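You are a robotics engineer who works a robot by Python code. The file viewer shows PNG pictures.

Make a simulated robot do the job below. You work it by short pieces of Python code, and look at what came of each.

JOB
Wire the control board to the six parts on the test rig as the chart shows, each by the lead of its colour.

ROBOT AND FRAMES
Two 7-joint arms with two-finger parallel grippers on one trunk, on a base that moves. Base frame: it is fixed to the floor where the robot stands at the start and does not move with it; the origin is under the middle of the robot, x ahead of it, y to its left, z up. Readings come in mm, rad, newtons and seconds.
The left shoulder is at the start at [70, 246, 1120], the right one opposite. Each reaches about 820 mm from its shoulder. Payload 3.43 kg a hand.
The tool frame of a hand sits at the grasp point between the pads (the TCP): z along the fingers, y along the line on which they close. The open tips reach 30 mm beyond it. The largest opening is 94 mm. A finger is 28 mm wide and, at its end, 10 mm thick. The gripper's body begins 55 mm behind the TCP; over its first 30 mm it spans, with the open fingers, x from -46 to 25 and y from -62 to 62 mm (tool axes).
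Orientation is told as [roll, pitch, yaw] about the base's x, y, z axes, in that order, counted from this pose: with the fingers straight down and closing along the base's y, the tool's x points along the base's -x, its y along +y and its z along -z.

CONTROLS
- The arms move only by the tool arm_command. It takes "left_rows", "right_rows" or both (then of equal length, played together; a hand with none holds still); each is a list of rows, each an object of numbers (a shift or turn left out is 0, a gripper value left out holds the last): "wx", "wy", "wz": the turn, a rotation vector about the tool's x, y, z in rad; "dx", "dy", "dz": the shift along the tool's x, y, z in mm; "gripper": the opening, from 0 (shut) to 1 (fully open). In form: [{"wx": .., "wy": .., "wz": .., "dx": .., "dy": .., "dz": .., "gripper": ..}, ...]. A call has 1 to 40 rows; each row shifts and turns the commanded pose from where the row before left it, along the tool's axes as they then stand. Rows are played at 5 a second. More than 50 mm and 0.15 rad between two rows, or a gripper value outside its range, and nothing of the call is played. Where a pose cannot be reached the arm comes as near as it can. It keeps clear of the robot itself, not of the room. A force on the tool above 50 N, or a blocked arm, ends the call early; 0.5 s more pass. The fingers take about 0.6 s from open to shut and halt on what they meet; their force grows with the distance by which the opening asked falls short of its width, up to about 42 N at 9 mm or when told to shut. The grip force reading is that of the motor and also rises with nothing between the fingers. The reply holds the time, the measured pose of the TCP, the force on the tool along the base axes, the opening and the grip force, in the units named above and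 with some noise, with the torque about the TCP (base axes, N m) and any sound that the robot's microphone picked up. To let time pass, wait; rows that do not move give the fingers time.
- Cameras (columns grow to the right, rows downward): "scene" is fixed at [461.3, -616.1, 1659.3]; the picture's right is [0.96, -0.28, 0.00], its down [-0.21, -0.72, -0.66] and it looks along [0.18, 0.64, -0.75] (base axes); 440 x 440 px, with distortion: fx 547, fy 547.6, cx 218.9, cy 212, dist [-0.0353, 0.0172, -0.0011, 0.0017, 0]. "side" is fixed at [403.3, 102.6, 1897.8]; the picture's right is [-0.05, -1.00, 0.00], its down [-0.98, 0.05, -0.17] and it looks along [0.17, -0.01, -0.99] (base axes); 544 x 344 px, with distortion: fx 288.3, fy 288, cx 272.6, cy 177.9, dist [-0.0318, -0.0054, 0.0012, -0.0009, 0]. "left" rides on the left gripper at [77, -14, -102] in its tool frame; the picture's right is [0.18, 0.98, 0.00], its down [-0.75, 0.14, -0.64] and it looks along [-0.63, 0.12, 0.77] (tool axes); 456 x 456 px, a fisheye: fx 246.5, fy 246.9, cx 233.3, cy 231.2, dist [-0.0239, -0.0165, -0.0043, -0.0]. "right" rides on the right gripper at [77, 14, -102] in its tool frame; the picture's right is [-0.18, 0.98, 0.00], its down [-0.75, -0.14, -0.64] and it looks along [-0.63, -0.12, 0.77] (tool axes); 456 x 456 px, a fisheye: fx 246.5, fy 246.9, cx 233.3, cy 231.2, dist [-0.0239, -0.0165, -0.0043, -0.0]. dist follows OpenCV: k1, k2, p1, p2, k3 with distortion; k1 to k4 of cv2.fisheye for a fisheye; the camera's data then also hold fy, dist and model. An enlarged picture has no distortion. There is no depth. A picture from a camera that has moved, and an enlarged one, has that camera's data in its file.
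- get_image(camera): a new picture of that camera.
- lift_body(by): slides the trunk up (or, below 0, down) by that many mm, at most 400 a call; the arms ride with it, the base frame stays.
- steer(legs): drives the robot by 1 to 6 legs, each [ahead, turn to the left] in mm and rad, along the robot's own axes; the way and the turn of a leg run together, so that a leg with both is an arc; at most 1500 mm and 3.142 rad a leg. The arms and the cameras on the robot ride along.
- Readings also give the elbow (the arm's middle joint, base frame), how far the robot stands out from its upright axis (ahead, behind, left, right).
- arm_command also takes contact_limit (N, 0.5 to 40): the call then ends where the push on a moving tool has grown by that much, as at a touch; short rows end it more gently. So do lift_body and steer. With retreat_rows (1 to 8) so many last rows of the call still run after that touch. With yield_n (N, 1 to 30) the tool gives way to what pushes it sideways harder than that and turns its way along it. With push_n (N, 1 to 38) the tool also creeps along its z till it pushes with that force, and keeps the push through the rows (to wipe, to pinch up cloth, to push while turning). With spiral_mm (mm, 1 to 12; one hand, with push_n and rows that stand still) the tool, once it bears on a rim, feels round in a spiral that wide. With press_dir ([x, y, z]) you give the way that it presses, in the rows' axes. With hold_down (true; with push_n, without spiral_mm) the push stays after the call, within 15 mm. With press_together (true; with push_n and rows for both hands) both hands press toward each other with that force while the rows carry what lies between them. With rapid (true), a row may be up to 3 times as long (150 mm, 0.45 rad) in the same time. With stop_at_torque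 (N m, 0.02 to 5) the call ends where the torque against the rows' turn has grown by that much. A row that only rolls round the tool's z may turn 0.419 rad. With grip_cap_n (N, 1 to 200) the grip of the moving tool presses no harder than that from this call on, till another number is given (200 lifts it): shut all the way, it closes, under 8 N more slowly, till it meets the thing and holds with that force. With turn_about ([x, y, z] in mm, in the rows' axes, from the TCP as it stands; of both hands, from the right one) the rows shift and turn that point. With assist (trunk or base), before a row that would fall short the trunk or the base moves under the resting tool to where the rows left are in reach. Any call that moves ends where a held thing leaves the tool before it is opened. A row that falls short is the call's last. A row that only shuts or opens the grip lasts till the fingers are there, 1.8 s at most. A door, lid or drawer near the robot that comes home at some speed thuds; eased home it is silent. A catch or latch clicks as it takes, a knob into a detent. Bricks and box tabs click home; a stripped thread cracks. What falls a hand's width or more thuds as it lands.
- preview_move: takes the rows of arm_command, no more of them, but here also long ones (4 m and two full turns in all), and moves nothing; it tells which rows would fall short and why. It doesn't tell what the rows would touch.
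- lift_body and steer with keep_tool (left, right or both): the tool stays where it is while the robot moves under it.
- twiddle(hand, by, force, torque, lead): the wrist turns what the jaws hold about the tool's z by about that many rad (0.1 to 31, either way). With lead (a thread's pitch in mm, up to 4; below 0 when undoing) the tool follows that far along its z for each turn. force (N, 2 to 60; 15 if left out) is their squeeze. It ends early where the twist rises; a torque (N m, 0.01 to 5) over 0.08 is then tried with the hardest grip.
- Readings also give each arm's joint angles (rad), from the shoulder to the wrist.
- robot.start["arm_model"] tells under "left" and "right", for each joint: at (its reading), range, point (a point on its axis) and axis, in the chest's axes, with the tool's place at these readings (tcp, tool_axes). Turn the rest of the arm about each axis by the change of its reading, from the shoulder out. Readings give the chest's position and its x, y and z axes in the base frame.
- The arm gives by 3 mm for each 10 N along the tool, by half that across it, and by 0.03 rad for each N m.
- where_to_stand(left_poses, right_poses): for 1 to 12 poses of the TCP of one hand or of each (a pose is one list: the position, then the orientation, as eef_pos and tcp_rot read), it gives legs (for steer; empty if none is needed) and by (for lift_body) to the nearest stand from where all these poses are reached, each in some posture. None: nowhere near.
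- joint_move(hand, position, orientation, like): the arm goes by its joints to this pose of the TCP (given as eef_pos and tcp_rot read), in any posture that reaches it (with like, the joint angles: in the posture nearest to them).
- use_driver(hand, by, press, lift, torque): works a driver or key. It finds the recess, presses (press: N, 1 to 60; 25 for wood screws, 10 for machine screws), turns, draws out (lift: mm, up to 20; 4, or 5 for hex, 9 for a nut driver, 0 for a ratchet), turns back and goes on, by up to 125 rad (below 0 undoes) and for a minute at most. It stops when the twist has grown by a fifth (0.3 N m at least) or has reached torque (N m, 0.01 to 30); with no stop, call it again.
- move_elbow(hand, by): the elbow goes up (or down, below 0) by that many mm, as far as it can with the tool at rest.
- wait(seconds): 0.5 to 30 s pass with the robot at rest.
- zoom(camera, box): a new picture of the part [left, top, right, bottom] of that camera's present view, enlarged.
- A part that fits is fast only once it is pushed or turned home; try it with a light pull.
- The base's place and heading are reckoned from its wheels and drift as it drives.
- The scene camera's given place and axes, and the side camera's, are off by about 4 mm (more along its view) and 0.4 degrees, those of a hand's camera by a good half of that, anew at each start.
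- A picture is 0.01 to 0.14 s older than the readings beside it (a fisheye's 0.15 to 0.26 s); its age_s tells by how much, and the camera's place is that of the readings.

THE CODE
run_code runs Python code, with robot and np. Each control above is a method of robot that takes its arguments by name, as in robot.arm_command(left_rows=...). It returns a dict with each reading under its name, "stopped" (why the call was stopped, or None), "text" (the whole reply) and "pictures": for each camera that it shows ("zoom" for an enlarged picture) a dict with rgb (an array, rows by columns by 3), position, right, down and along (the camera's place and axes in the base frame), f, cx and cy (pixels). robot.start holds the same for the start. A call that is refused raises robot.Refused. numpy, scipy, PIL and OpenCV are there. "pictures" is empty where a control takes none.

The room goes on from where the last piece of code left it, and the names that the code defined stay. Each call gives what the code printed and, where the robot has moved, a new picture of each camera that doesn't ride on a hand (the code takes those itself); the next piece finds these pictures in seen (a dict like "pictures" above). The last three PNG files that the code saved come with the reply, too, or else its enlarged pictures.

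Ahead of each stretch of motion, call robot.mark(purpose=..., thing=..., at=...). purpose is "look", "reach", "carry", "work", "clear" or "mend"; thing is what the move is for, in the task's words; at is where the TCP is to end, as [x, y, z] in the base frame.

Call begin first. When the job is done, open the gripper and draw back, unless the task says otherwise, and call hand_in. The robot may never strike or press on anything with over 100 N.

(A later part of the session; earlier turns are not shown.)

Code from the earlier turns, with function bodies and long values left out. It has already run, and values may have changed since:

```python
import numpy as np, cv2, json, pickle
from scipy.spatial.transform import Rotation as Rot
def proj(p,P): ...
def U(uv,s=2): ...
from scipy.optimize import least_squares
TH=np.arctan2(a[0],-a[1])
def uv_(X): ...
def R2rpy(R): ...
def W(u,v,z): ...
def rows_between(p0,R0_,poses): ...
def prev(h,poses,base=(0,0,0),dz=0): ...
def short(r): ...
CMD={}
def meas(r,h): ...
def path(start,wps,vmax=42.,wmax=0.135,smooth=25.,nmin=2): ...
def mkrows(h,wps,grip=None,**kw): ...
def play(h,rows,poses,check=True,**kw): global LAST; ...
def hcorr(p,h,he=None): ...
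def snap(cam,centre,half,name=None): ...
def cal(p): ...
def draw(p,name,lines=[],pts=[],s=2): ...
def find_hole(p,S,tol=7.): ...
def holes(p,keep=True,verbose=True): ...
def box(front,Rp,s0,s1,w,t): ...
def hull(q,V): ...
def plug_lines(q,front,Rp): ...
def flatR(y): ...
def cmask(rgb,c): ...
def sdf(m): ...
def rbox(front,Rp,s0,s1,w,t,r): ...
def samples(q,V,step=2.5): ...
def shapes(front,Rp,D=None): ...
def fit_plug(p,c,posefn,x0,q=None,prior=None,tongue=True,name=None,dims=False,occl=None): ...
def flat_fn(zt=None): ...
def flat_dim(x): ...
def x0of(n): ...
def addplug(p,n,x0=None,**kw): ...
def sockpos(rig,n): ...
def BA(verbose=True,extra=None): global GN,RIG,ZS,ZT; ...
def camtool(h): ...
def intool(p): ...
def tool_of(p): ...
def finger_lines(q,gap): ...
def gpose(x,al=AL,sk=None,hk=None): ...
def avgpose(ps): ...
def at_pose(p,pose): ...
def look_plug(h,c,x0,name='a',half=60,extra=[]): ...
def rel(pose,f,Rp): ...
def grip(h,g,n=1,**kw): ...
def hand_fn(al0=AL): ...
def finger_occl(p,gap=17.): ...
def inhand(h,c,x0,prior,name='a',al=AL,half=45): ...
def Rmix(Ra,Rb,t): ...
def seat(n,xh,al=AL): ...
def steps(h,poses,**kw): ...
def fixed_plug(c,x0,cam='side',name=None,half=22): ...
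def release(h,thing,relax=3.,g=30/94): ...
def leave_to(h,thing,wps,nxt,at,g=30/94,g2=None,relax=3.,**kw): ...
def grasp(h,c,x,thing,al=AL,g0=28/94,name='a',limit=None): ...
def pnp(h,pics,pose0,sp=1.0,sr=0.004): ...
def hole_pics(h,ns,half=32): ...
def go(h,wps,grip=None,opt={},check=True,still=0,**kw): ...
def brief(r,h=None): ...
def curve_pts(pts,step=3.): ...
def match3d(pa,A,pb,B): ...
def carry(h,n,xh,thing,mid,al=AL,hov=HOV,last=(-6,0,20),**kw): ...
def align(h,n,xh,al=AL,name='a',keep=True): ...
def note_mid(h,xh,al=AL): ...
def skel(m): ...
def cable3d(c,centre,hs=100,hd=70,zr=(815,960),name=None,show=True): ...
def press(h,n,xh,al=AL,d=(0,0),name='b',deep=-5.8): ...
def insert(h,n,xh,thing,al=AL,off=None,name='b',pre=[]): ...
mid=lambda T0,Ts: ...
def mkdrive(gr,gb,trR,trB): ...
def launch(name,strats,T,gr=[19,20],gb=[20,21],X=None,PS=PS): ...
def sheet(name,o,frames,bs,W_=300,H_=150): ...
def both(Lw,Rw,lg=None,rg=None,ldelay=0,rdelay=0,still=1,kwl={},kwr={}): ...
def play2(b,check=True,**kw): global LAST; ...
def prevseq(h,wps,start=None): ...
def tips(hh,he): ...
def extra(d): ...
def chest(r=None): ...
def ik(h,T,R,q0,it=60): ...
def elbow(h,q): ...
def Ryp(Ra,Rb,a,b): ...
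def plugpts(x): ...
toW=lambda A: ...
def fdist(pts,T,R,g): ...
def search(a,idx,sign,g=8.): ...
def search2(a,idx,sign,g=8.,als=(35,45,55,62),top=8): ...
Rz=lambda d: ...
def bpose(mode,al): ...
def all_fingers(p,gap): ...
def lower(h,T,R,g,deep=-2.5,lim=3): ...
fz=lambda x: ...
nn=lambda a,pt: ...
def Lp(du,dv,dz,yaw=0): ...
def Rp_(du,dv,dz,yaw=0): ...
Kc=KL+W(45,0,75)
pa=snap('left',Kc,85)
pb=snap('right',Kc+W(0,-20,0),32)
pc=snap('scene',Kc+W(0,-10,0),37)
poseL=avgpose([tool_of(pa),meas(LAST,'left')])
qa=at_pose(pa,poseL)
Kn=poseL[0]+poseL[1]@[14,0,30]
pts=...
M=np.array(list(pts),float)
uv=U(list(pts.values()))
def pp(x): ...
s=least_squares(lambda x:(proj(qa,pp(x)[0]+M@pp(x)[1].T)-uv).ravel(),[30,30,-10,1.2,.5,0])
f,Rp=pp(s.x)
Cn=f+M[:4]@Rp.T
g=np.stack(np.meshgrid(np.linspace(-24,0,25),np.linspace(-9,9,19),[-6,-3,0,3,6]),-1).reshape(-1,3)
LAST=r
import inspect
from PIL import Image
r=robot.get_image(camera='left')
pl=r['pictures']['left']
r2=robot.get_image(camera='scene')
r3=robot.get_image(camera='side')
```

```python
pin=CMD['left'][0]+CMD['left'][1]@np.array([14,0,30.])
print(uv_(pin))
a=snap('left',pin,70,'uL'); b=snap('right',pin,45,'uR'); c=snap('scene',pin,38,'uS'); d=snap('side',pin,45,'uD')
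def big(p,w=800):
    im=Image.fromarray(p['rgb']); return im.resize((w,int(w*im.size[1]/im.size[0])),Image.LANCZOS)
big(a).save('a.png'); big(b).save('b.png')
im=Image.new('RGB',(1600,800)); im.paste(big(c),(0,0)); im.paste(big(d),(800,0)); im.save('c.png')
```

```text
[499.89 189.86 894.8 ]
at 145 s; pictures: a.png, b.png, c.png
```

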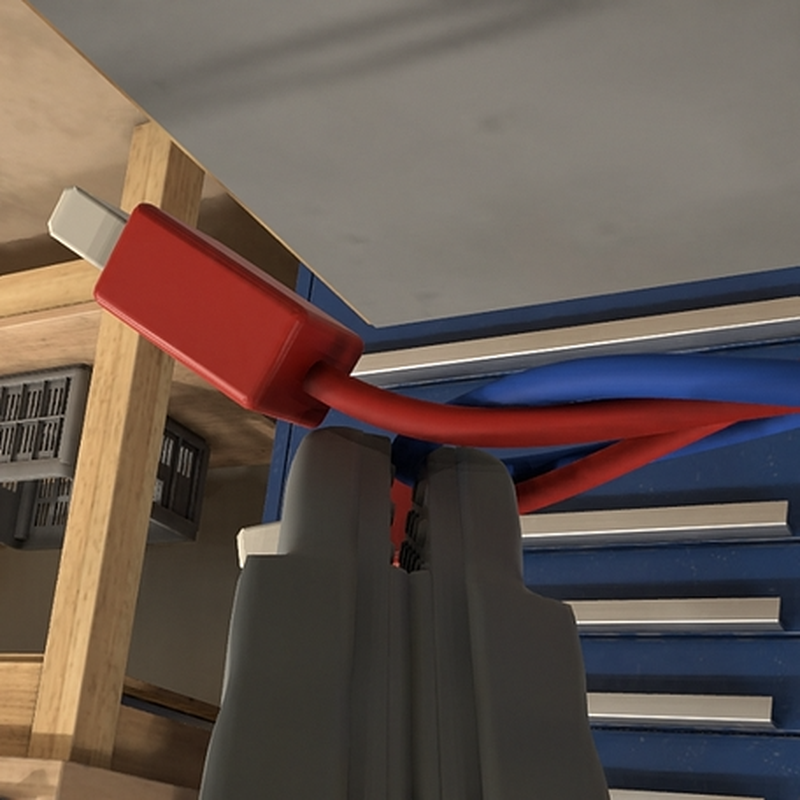

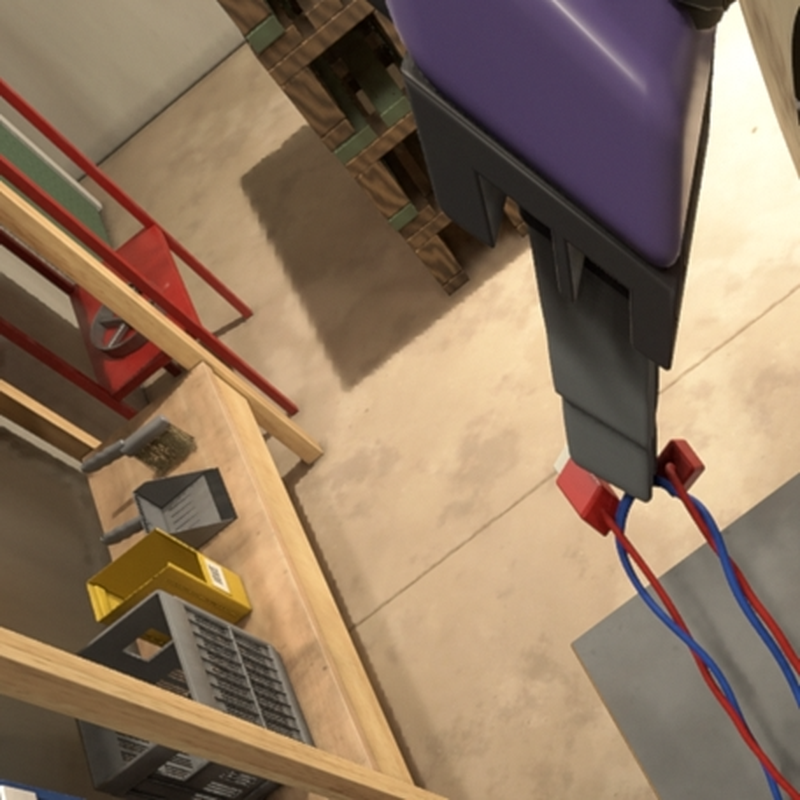

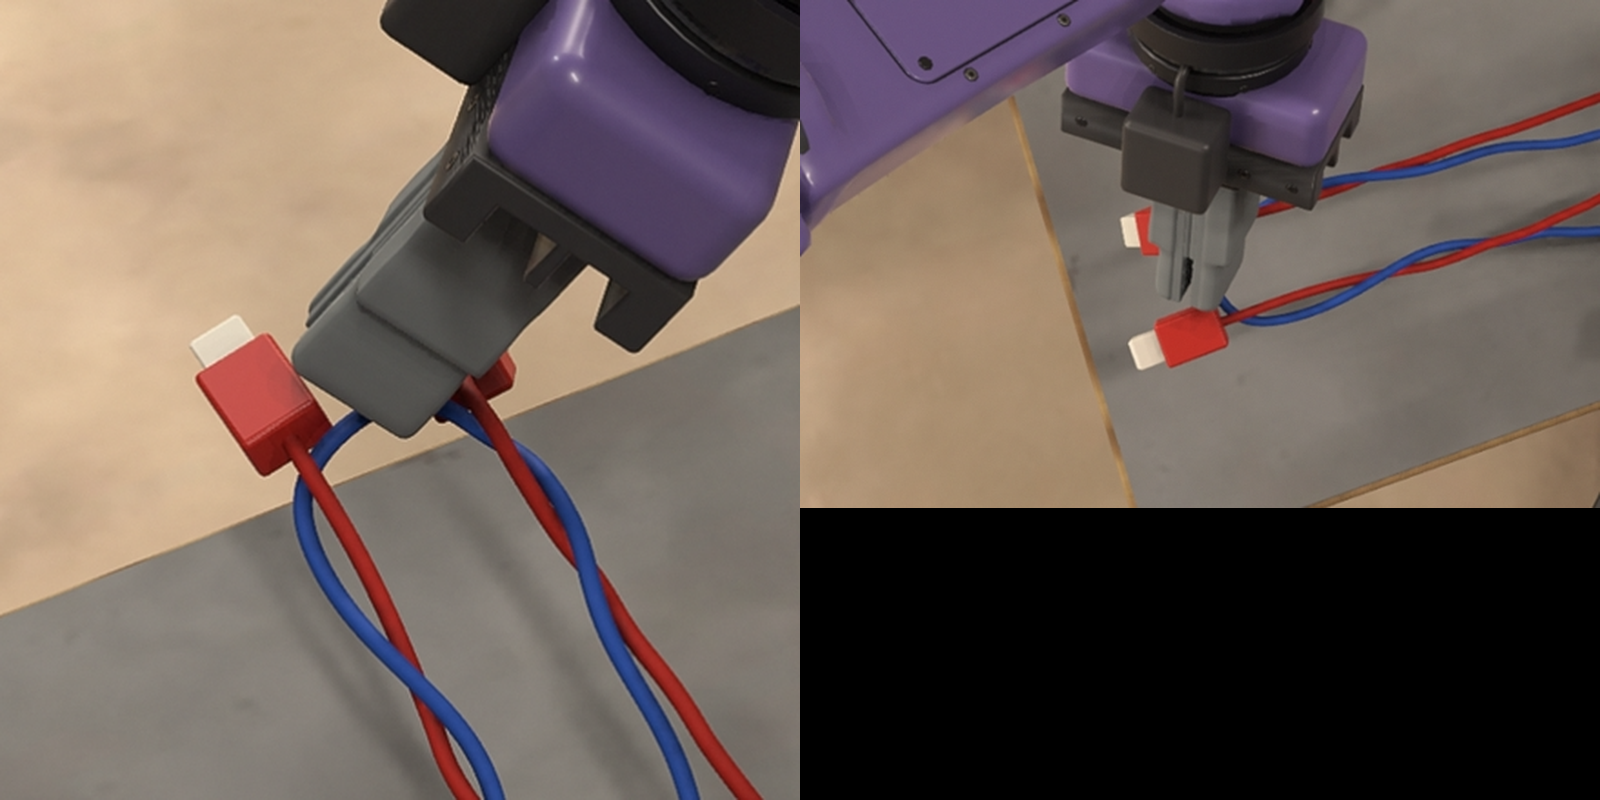

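```python
for yaw in (-25,-35,-45):
    b=both([Lp(45,0,75,yaw)],[Rp_(78,-18,75,15)],still=0)
    pv=robot.preview_move(left_rows=b[0],right_rows=b[1]); print(yaw,len(b[0]),pv['text'][:400])
print(robot.start['arm_model']['left'])
```

```text
-25 5 every row is in reach
-35 7 every row is in reach
-45 8 every row is in reach
{'at': [2.81644, 0.06109, -0.17488, 1.67098, 0.37769, -1.3453, 0.1946], 'range': [[-1.15192, 2.96706], [-0.40143, 2.56563], [-2.56563, 2.56563], [0.03491, 2.51327], [-2.86234, 2.86234], [-2.86234, 2.86234], [-3.00197, 3.00197]], 'point': [[69.9, 177.0, 0.1], [69.9, 246.2, 0.1], [97.5, 251.5, 82.3], [189.7, 269.0, 264.3], [297.5, 289.2, 246.6], [500.6, 327.1, 151.7], [500.7, 327.1, 96.7]], 'axis': [[0.0, -1.0, 0.0], [-0.9477, 0.0, 0.3193], [-0.3187, -0.0609, -0.9459], [-0.1841, 0.9829, -0.0013], [-0.8933, -0.1667, 0.4174], [-0.1677, -0.8496, 0.5], [-0.0005, -0.0001, 1.0]], 'slides': [False, False, False, False, False, False, False], 'tcp': [500.7, 327.1, -38.3], 'tool_axes': [[-1.0, -0.0001, -0.0005], [-0.0001, 1.0, 0.0001], [0.0005, 0.0001, -1.0]]}
at 145 s; pictures: scene, side
```

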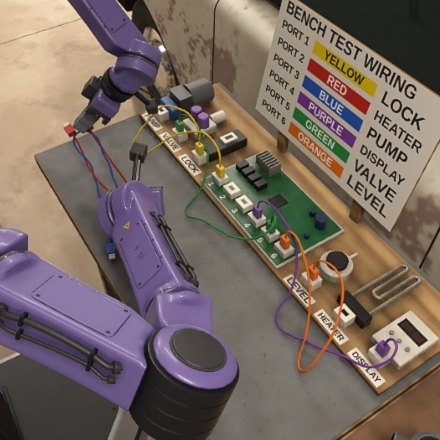

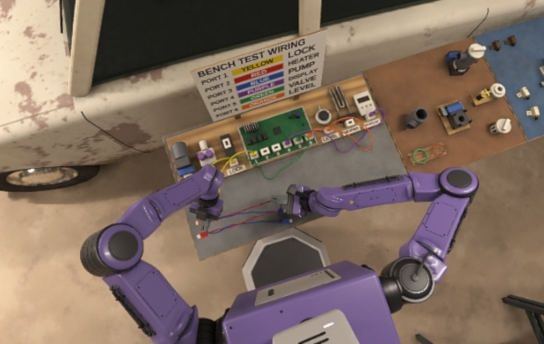

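```python
robot.mark(purpose='work',thing='red lead out of the blue lead',at=[float(x) for x in Rp_(78,-20,75,15)[0]])
N=7
pl_=[Lp(45,0,75,-35*(i+1)/N) for i in range(N)]
pr_=[Rp_(62+16*(i+1)/N,-8-12*((i+1)/N)**1.3,75,13+2*(i+1)/N) for i in range(N)]
b=(rows_between(*CMD['left'],pl_),rows_between(*CMD['right'],pr_),pl_[-1],pr_[-1])
r=play2(b,contact_limit=5)
print(r['stopped'])
def look3(tag=''):
    pin=CMD['left'][0]+CMD['left'][1]@np.array([14,0,30.])
    a=snap('left',pin,100,'uL'); c=snap('scene',pin+W(0,-25,0),42,'uS'); d=snap('side',pin+W(0,-60,0),50,'uD'); b_=snap('right',pin,55,'uR')
    im=Image.new('RGB',(1600,800)); im.paste(big(a),(0,0)); im.paste(big(b_),(800,0)); im.save('a.png')
    im=Image.new('RGB',(1600,800)); im.paste(big(c),(0,0)); im.paste(big(d),(800,0)); im.save('c.png')
look3()
```

```text
left uvz [503.58 179.19 926.4 ] rpy [ -0.2 -42.1 124.8] F [-0.1 -0.8 -0.7] gap 2.5 20.9 q [ 2.15  0.16  0.54  2.02  1.57  1.55 -0.39] t 147.1 chest z 1205.0
right uvz [512.38 -91.8  924.2 ] rpy [  0.1  47.9 -98.2] F [-0.1  0.1  0.4] gap 2.0 21.6 q [1.38 1.06 1.21 2.34 0.67 0.54 0.27] t 147.1 chest z 1205.0
None
at 147 s; pictures: scene, side, a.png, c.png
```

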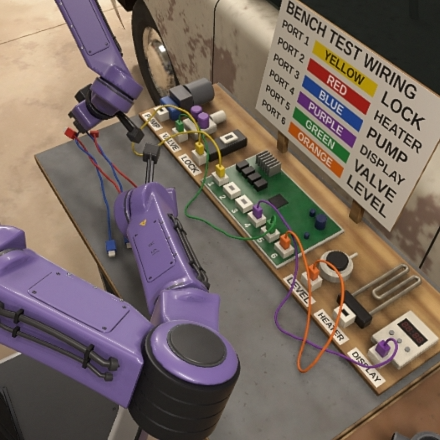

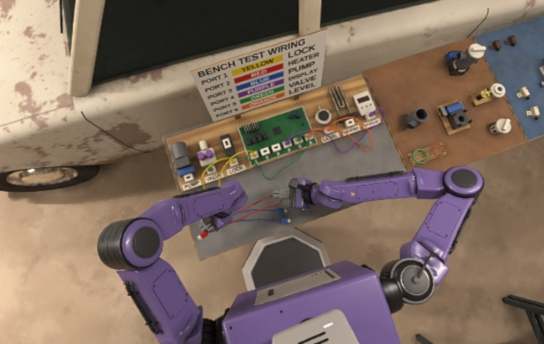

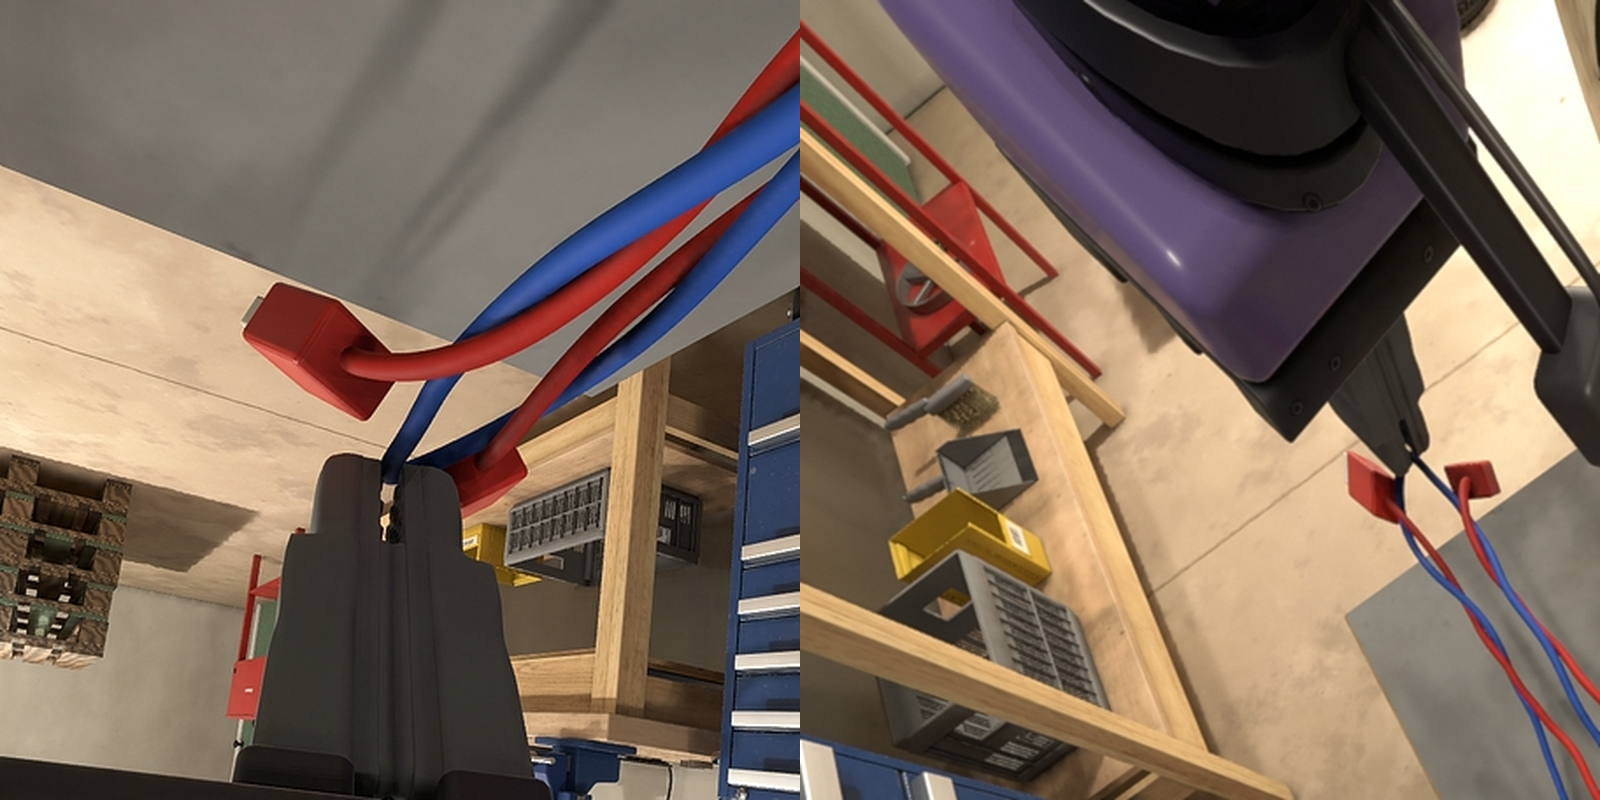

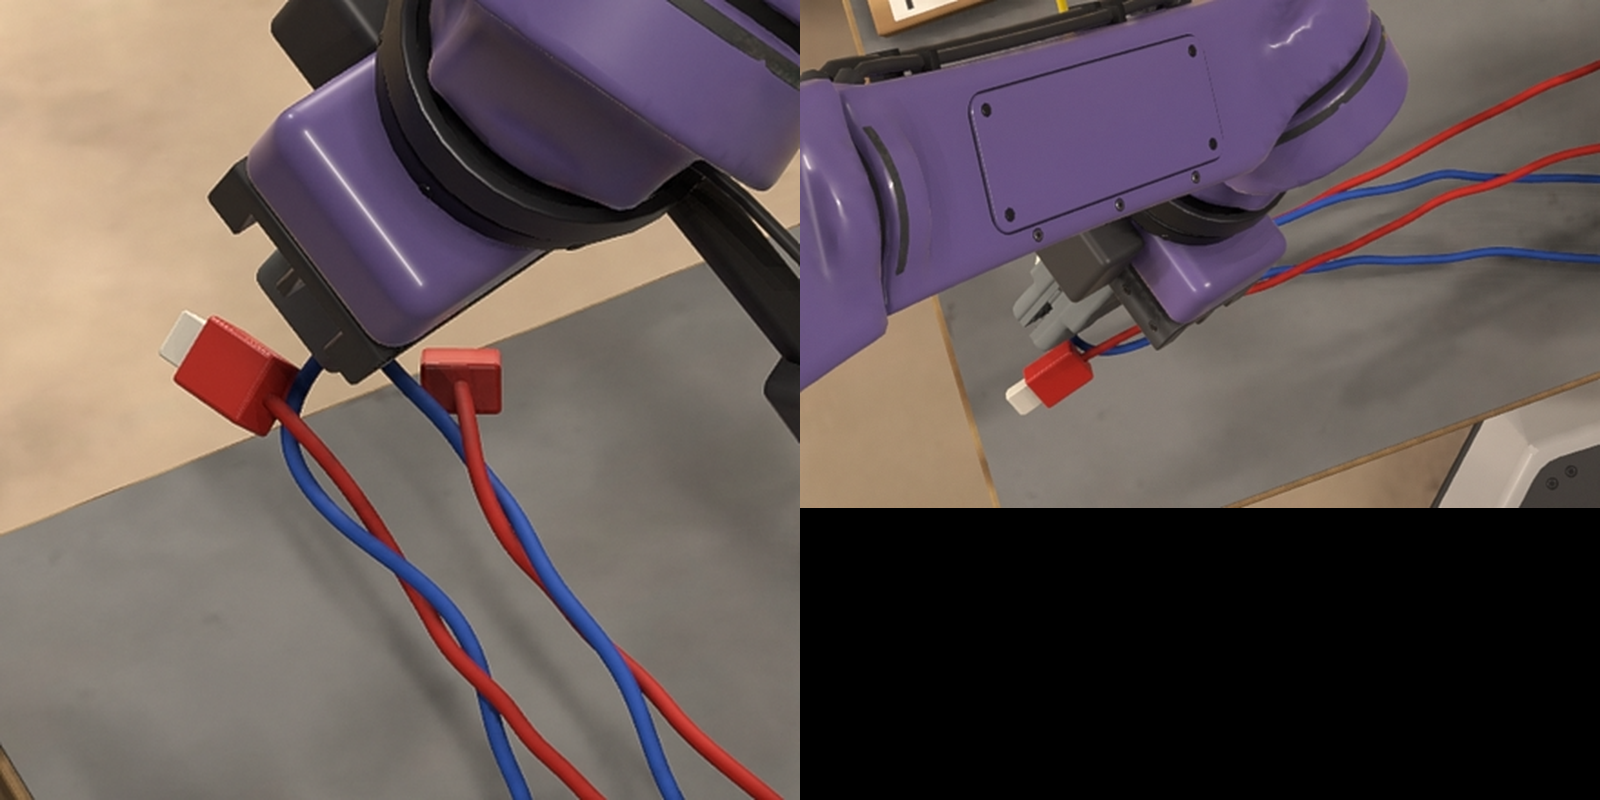

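```python
tgt=Rp_(76,-120,75,15)
robot.mark(purpose='work',thing='red lead out of the blue lead',at=[float(x) for x in tgt[0]])
pr_=[Rp_(78-2*(i+1)/10,-20-100*(i+1)/10,75,15) for i in range(10)]
r=steps('right',pr_,contact_limit=4)
print(r['stopped']); brief(r,'left')
def look4(cv,half=70):
    cen=W(500,cv,880)
    a=robot.get_image(camera='left')['pictures']['left']; c=snap('scene',cen,half,'uS'); d=snap('side',cen,half+15,'uD'); b_=snap('right',cen,100,'uR')
    im=Image.new('RGB',(1600,800)); im.paste(big(a),(0,0)); im.paste(big(b_),(800,0)); im.save('a.png')
    im=Image.new('RGB',(1600,800)); im.paste(big(c),(0,0)); im.paste(big(d),(800,0)); im.save('c.png')
look4(60)
```

```text
right uvz [ 511.11 -190.27  925.7 ] rpy [  0.1  47.9 -98.3] F [-0.2  1.   0.7] gap 1.6 20.6 q [ 1.61  1.4   0.98  2.35  1.36  0.42 -0.5 ] t 151.8 chest z 1205.0
None
left uvz [503.33 179.05 926.3 ] rpy [ -0.2 -41.9 124.9] F [ 0.1 -0.6 -0.8] gap 2.5 20.8 q [ 2.15  0.16  0.54  2.02  1.57  1.55 -0.39] t 151.8 chest z 1205.0
at 152 s; pictures: scene, side, a.png, c.png
```

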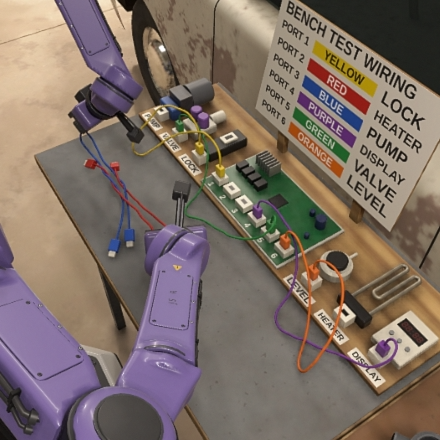

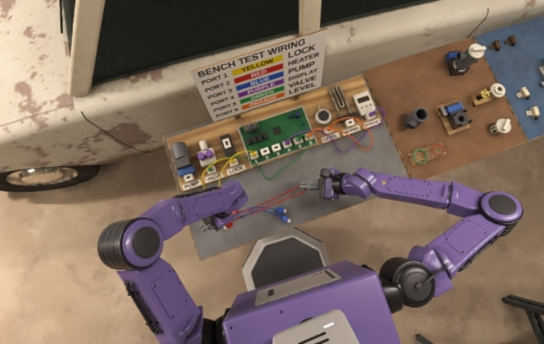

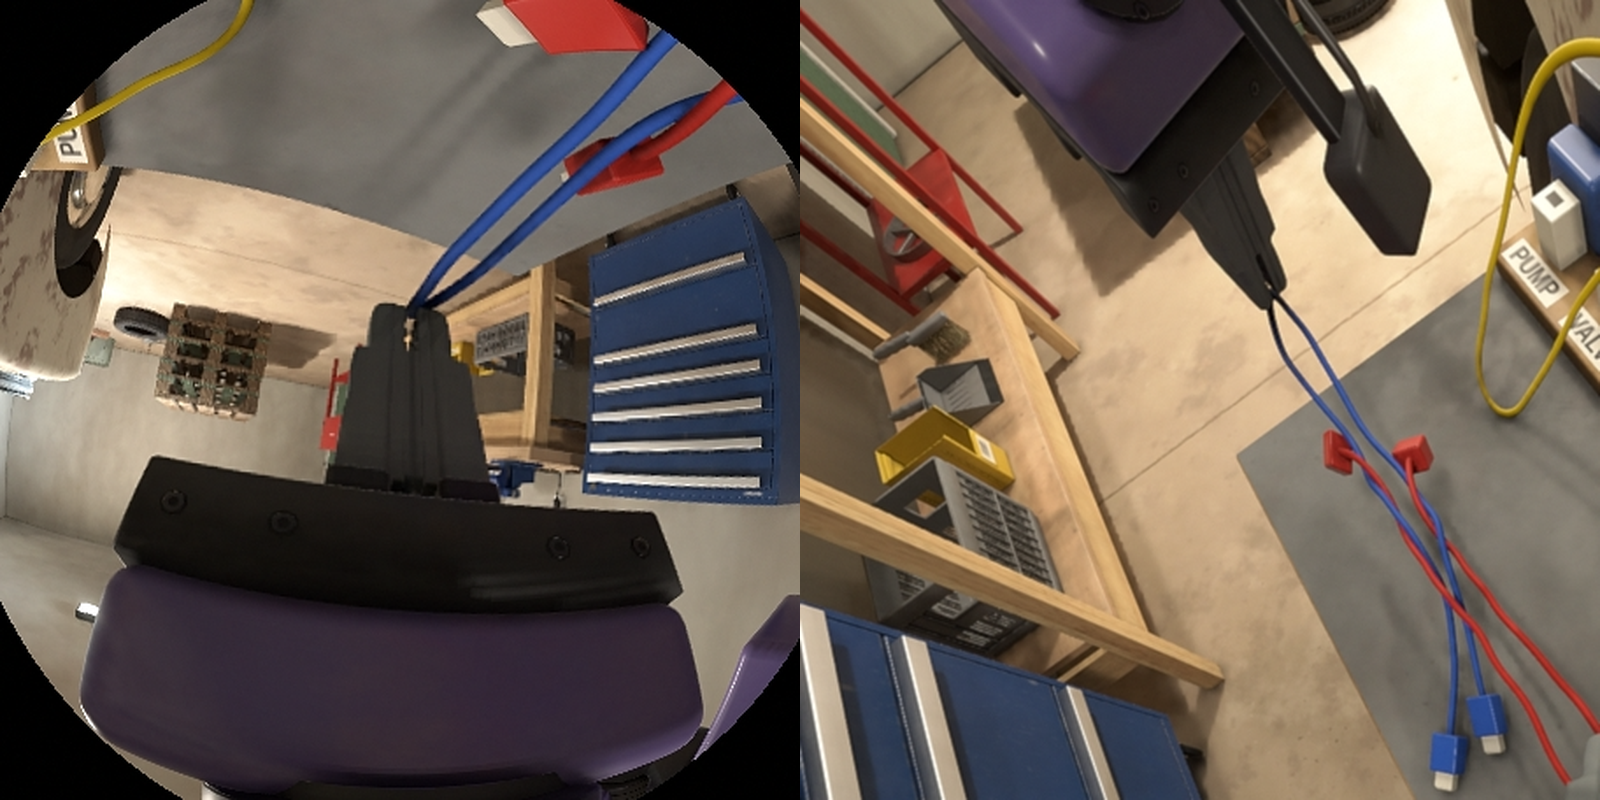

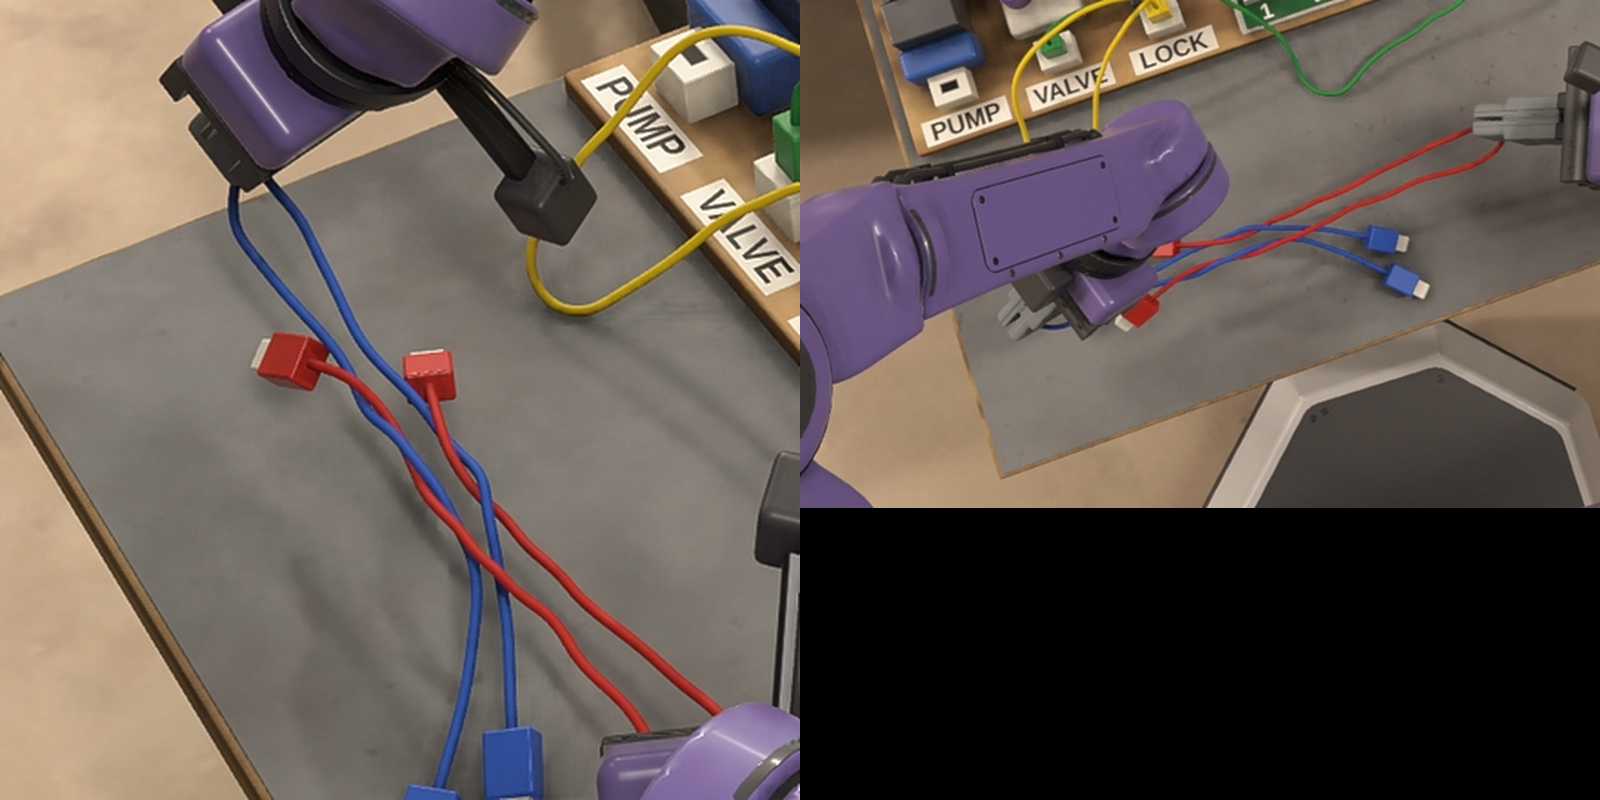

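```python
pinR=CMD['right'][0]+CMD['right'][1]@np.array([-14,0,30.])
a=snap('right',pinR,45,'pR'); big(a).save('a.png')
b_=snap('left',pinR,40); big(b_).save('b.png')
d=snap('side',pinR,45); big(d).save('c.png')
print(LAST['text'])
```

```text
time_s: 151.8
left_eef_pos: [430.9, 315.8, 926.3]
left_tcp_rot: [-0.003, -0.732, 2.18]
left_wrist_force: [0.3, -0.5, -0.8]
left_torque: [-0.05, 0.0, 0.0]
left_finger_gap: 2.5
left_finger_force: 20.8
left_joint angles: [2.154, 0.157, 0.536, 2.018, 1.573, 1.548, -0.389]
left_elbow: [386.3, 364.7, 1343.3]
right_eef_pos: [544.2, -35.8, 925.7]
right_tcp_rot: [0.001, 0.836, -1.716]
right_wrist_force: [-0.5, 0.9, 0.7]
right_torque: [0.03, 0.02, 0.01]
right_finger_gap: 1.6
right_finger_force: 20.6
right_joint angles: [1.606, 1.398, 0.976, 2.349, 1.363, 0.421, -0.497]
right_elbow: [411.0, -456.4, 1192.5]
right joints allow a turn about the tool's z of: [3.491, -2.443]
trunk travel left (down, up): [-785.0, 55.0]
robot x, y, heading: [139.7, 14.1, 0.246]
stands out: [452.0, 272.0, 342.0, 598.0]
chest position: [140.8, 18.0, 1205.0]
chest axes: [[0.9699, 0.2436, 0.0], [-0.2436, 0.9699, 0.0002], [0.0001, -0.0002, 1.0]]
at 152 s; pictures: a.png, b.png, c.png
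```

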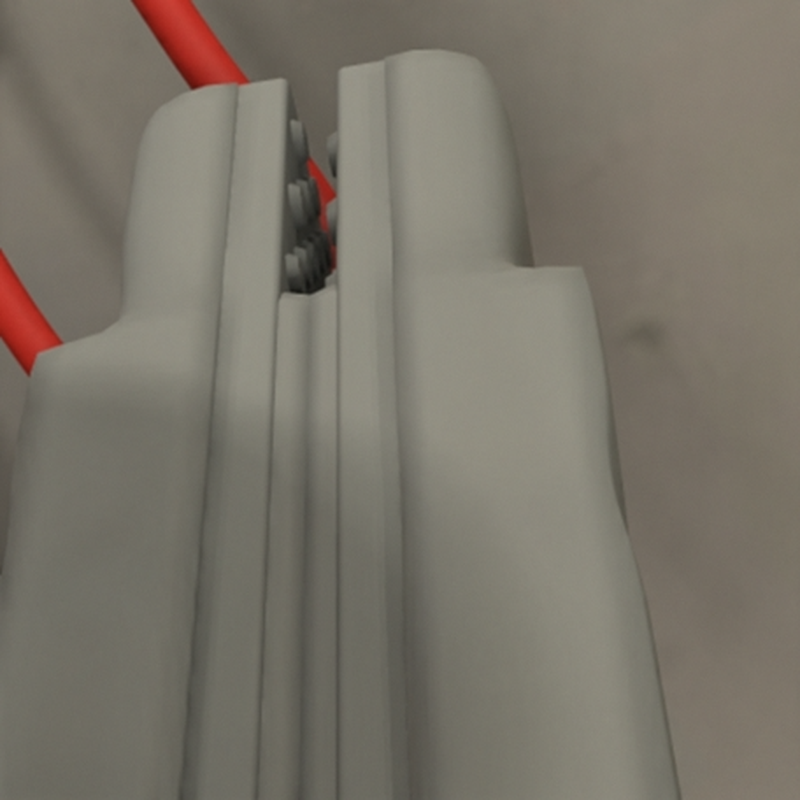

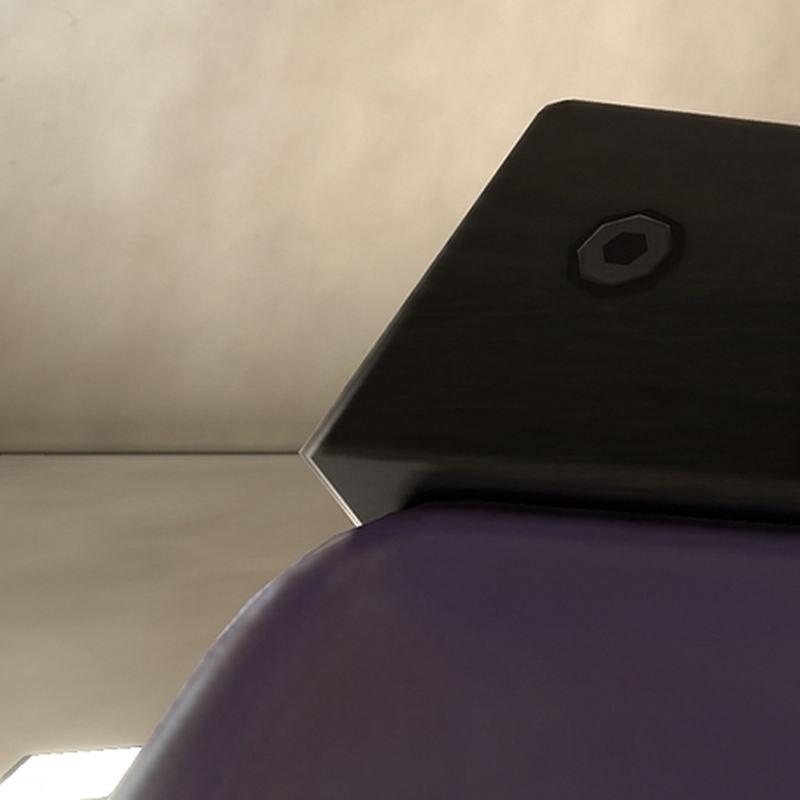

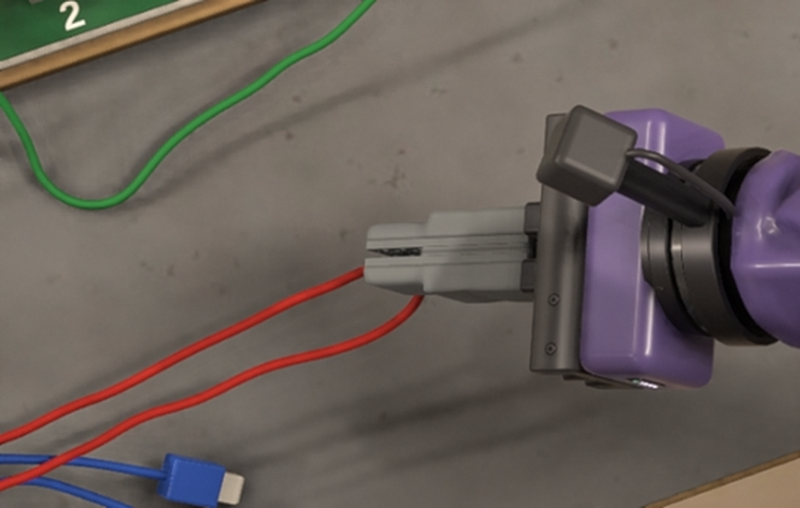

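```python
tgt=Rp_(72,-260,68,15)
robot.mark(purpose='work',thing='red lead out of the blue lead',at=[float(x) for x in tgt[0]])
pr_=[Rp_(76-4*(i+1)/10,-120-140*(i+1)/10,75-7*(i+1)/10,15) for i in range(10)]
print(prevseq('right',pr_))
r=steps('right',pr_,contact_limit=4)
print(r['stopped']); brief(r,'left')
look4(-30,60)
```

```text
ok
right uvz [ 506.59 -333.07  917.9 ] rpy [  0.2  47.9 -98.2] F [-0.5  0.4 -0.4] gap 1.6 19.9 q [ 1.67  1.76  0.96  2.15  1.94  0.78 -1.49] t 158.0 chest z 1205.0
None
left uvz [503.39 179.25 926.2 ] rpy [ -0.3 -42.1 124.7] F [ 0.  -0.3 -0.4] gap 2.5 20.9 q [ 2.15  0.16  0.54  2.02  1.57  1.55 -0.39] t 158.0 chest z 1205.0
at 158 s; pictures: scene, side, a.png, c.png
```

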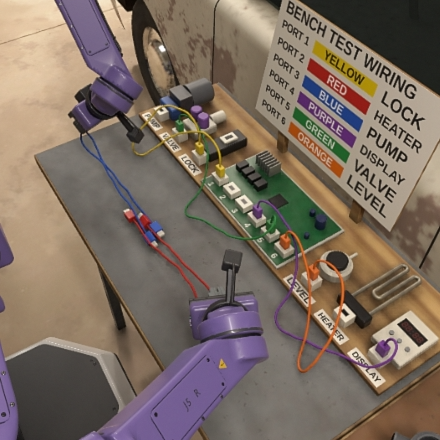

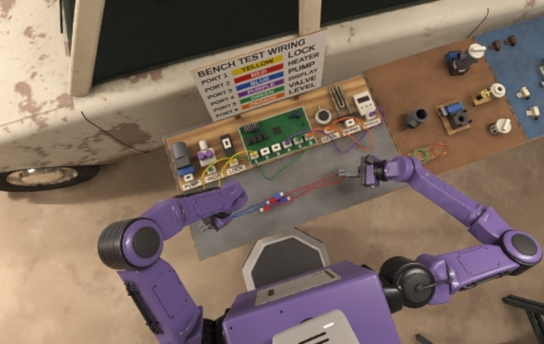

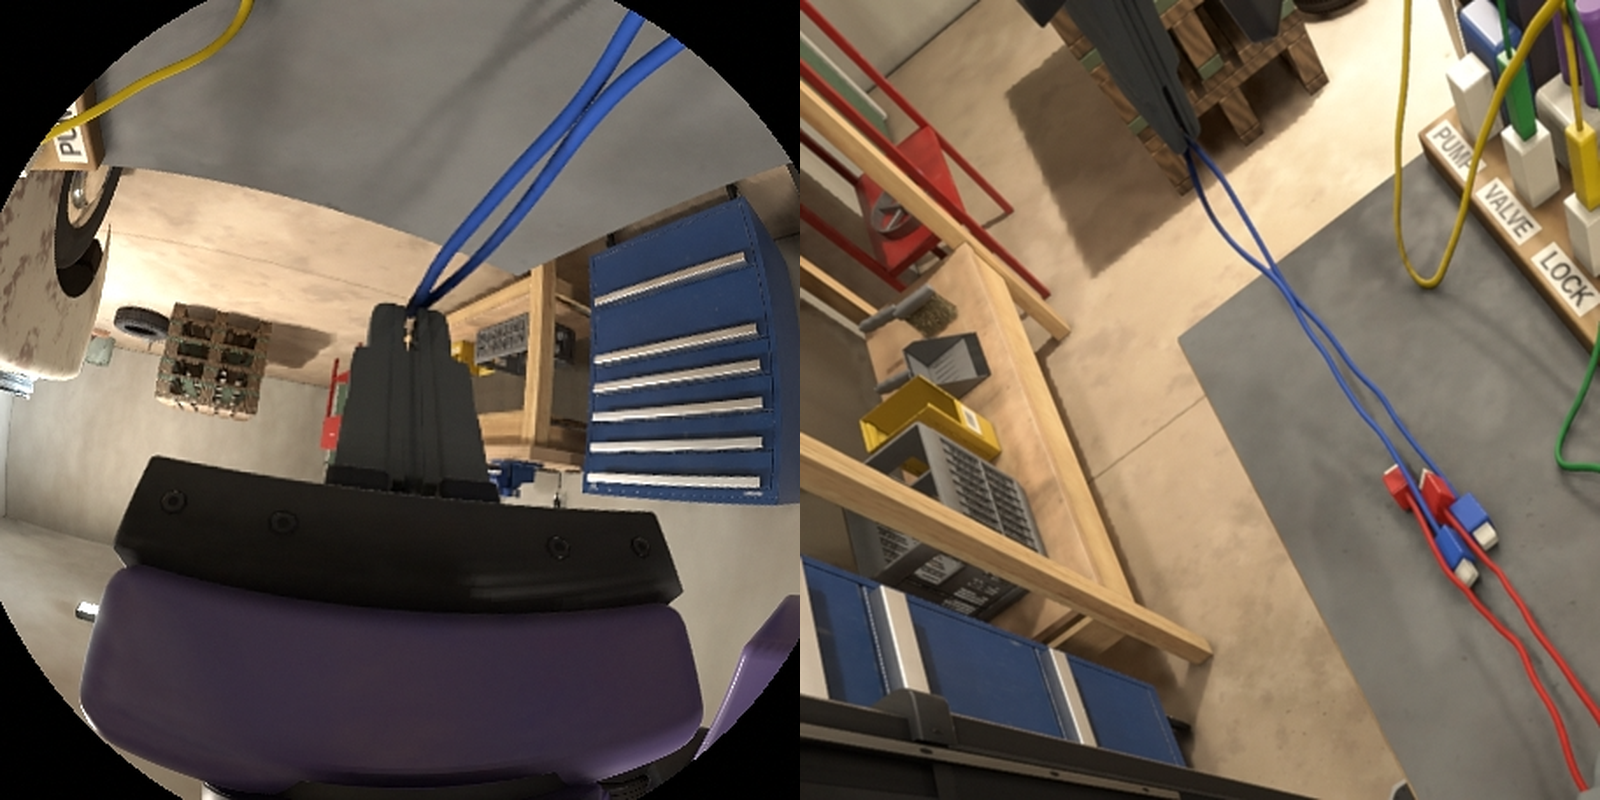

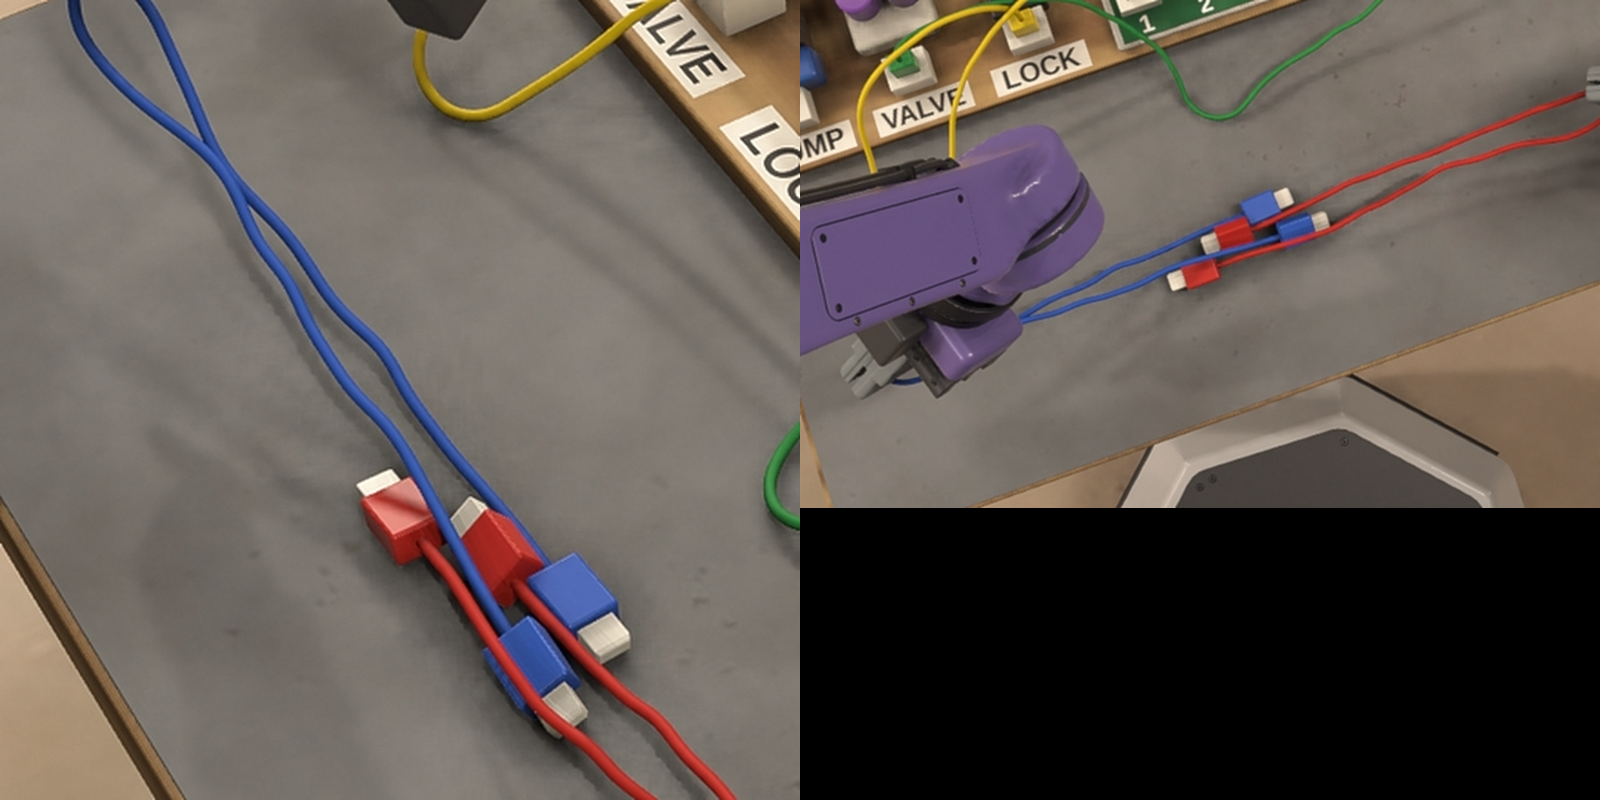

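```python
tgt=Rp_(70,-360,45,15)
robot.mark(purpose='work',thing='red lead out of the blue lead',at=[float(x) for x in tgt[0]])
pr_=[Rp_(72-2*(i+1)/8,-260-100*(i+1)/8,68-23*(i+1)/8,15) for i in range(8)]
print(prevseq('right',pr_))
r=steps('right',pr_,contact_limit=4)
print(r['stopped']); brief(r,'left')
look4(-100,75)
```

```text
ok
right uvz [ 504.84 -429.3   896.4 ] rpy [  0.2  47.8 -98.3] F [-0.2 -0.4  0.5] gap 1.6 20.0 q [ 1.66  1.78  0.97  1.88  2.1   1.01 -1.9 ] t 163.0 chest z 1204.7
None
left uvz [503.49 179.22 926.2 ] rpy [ -0.3 -42.1 124.7] F [-0.   0.3  0.1] gap 2.5 20.9 q [ 2.16  0.16  0.54  2.02  1.57  1.55 -0.39] t 163.0 chest z 1204.7
at 163 s; pictures: scene, side, a.png, c.png
```

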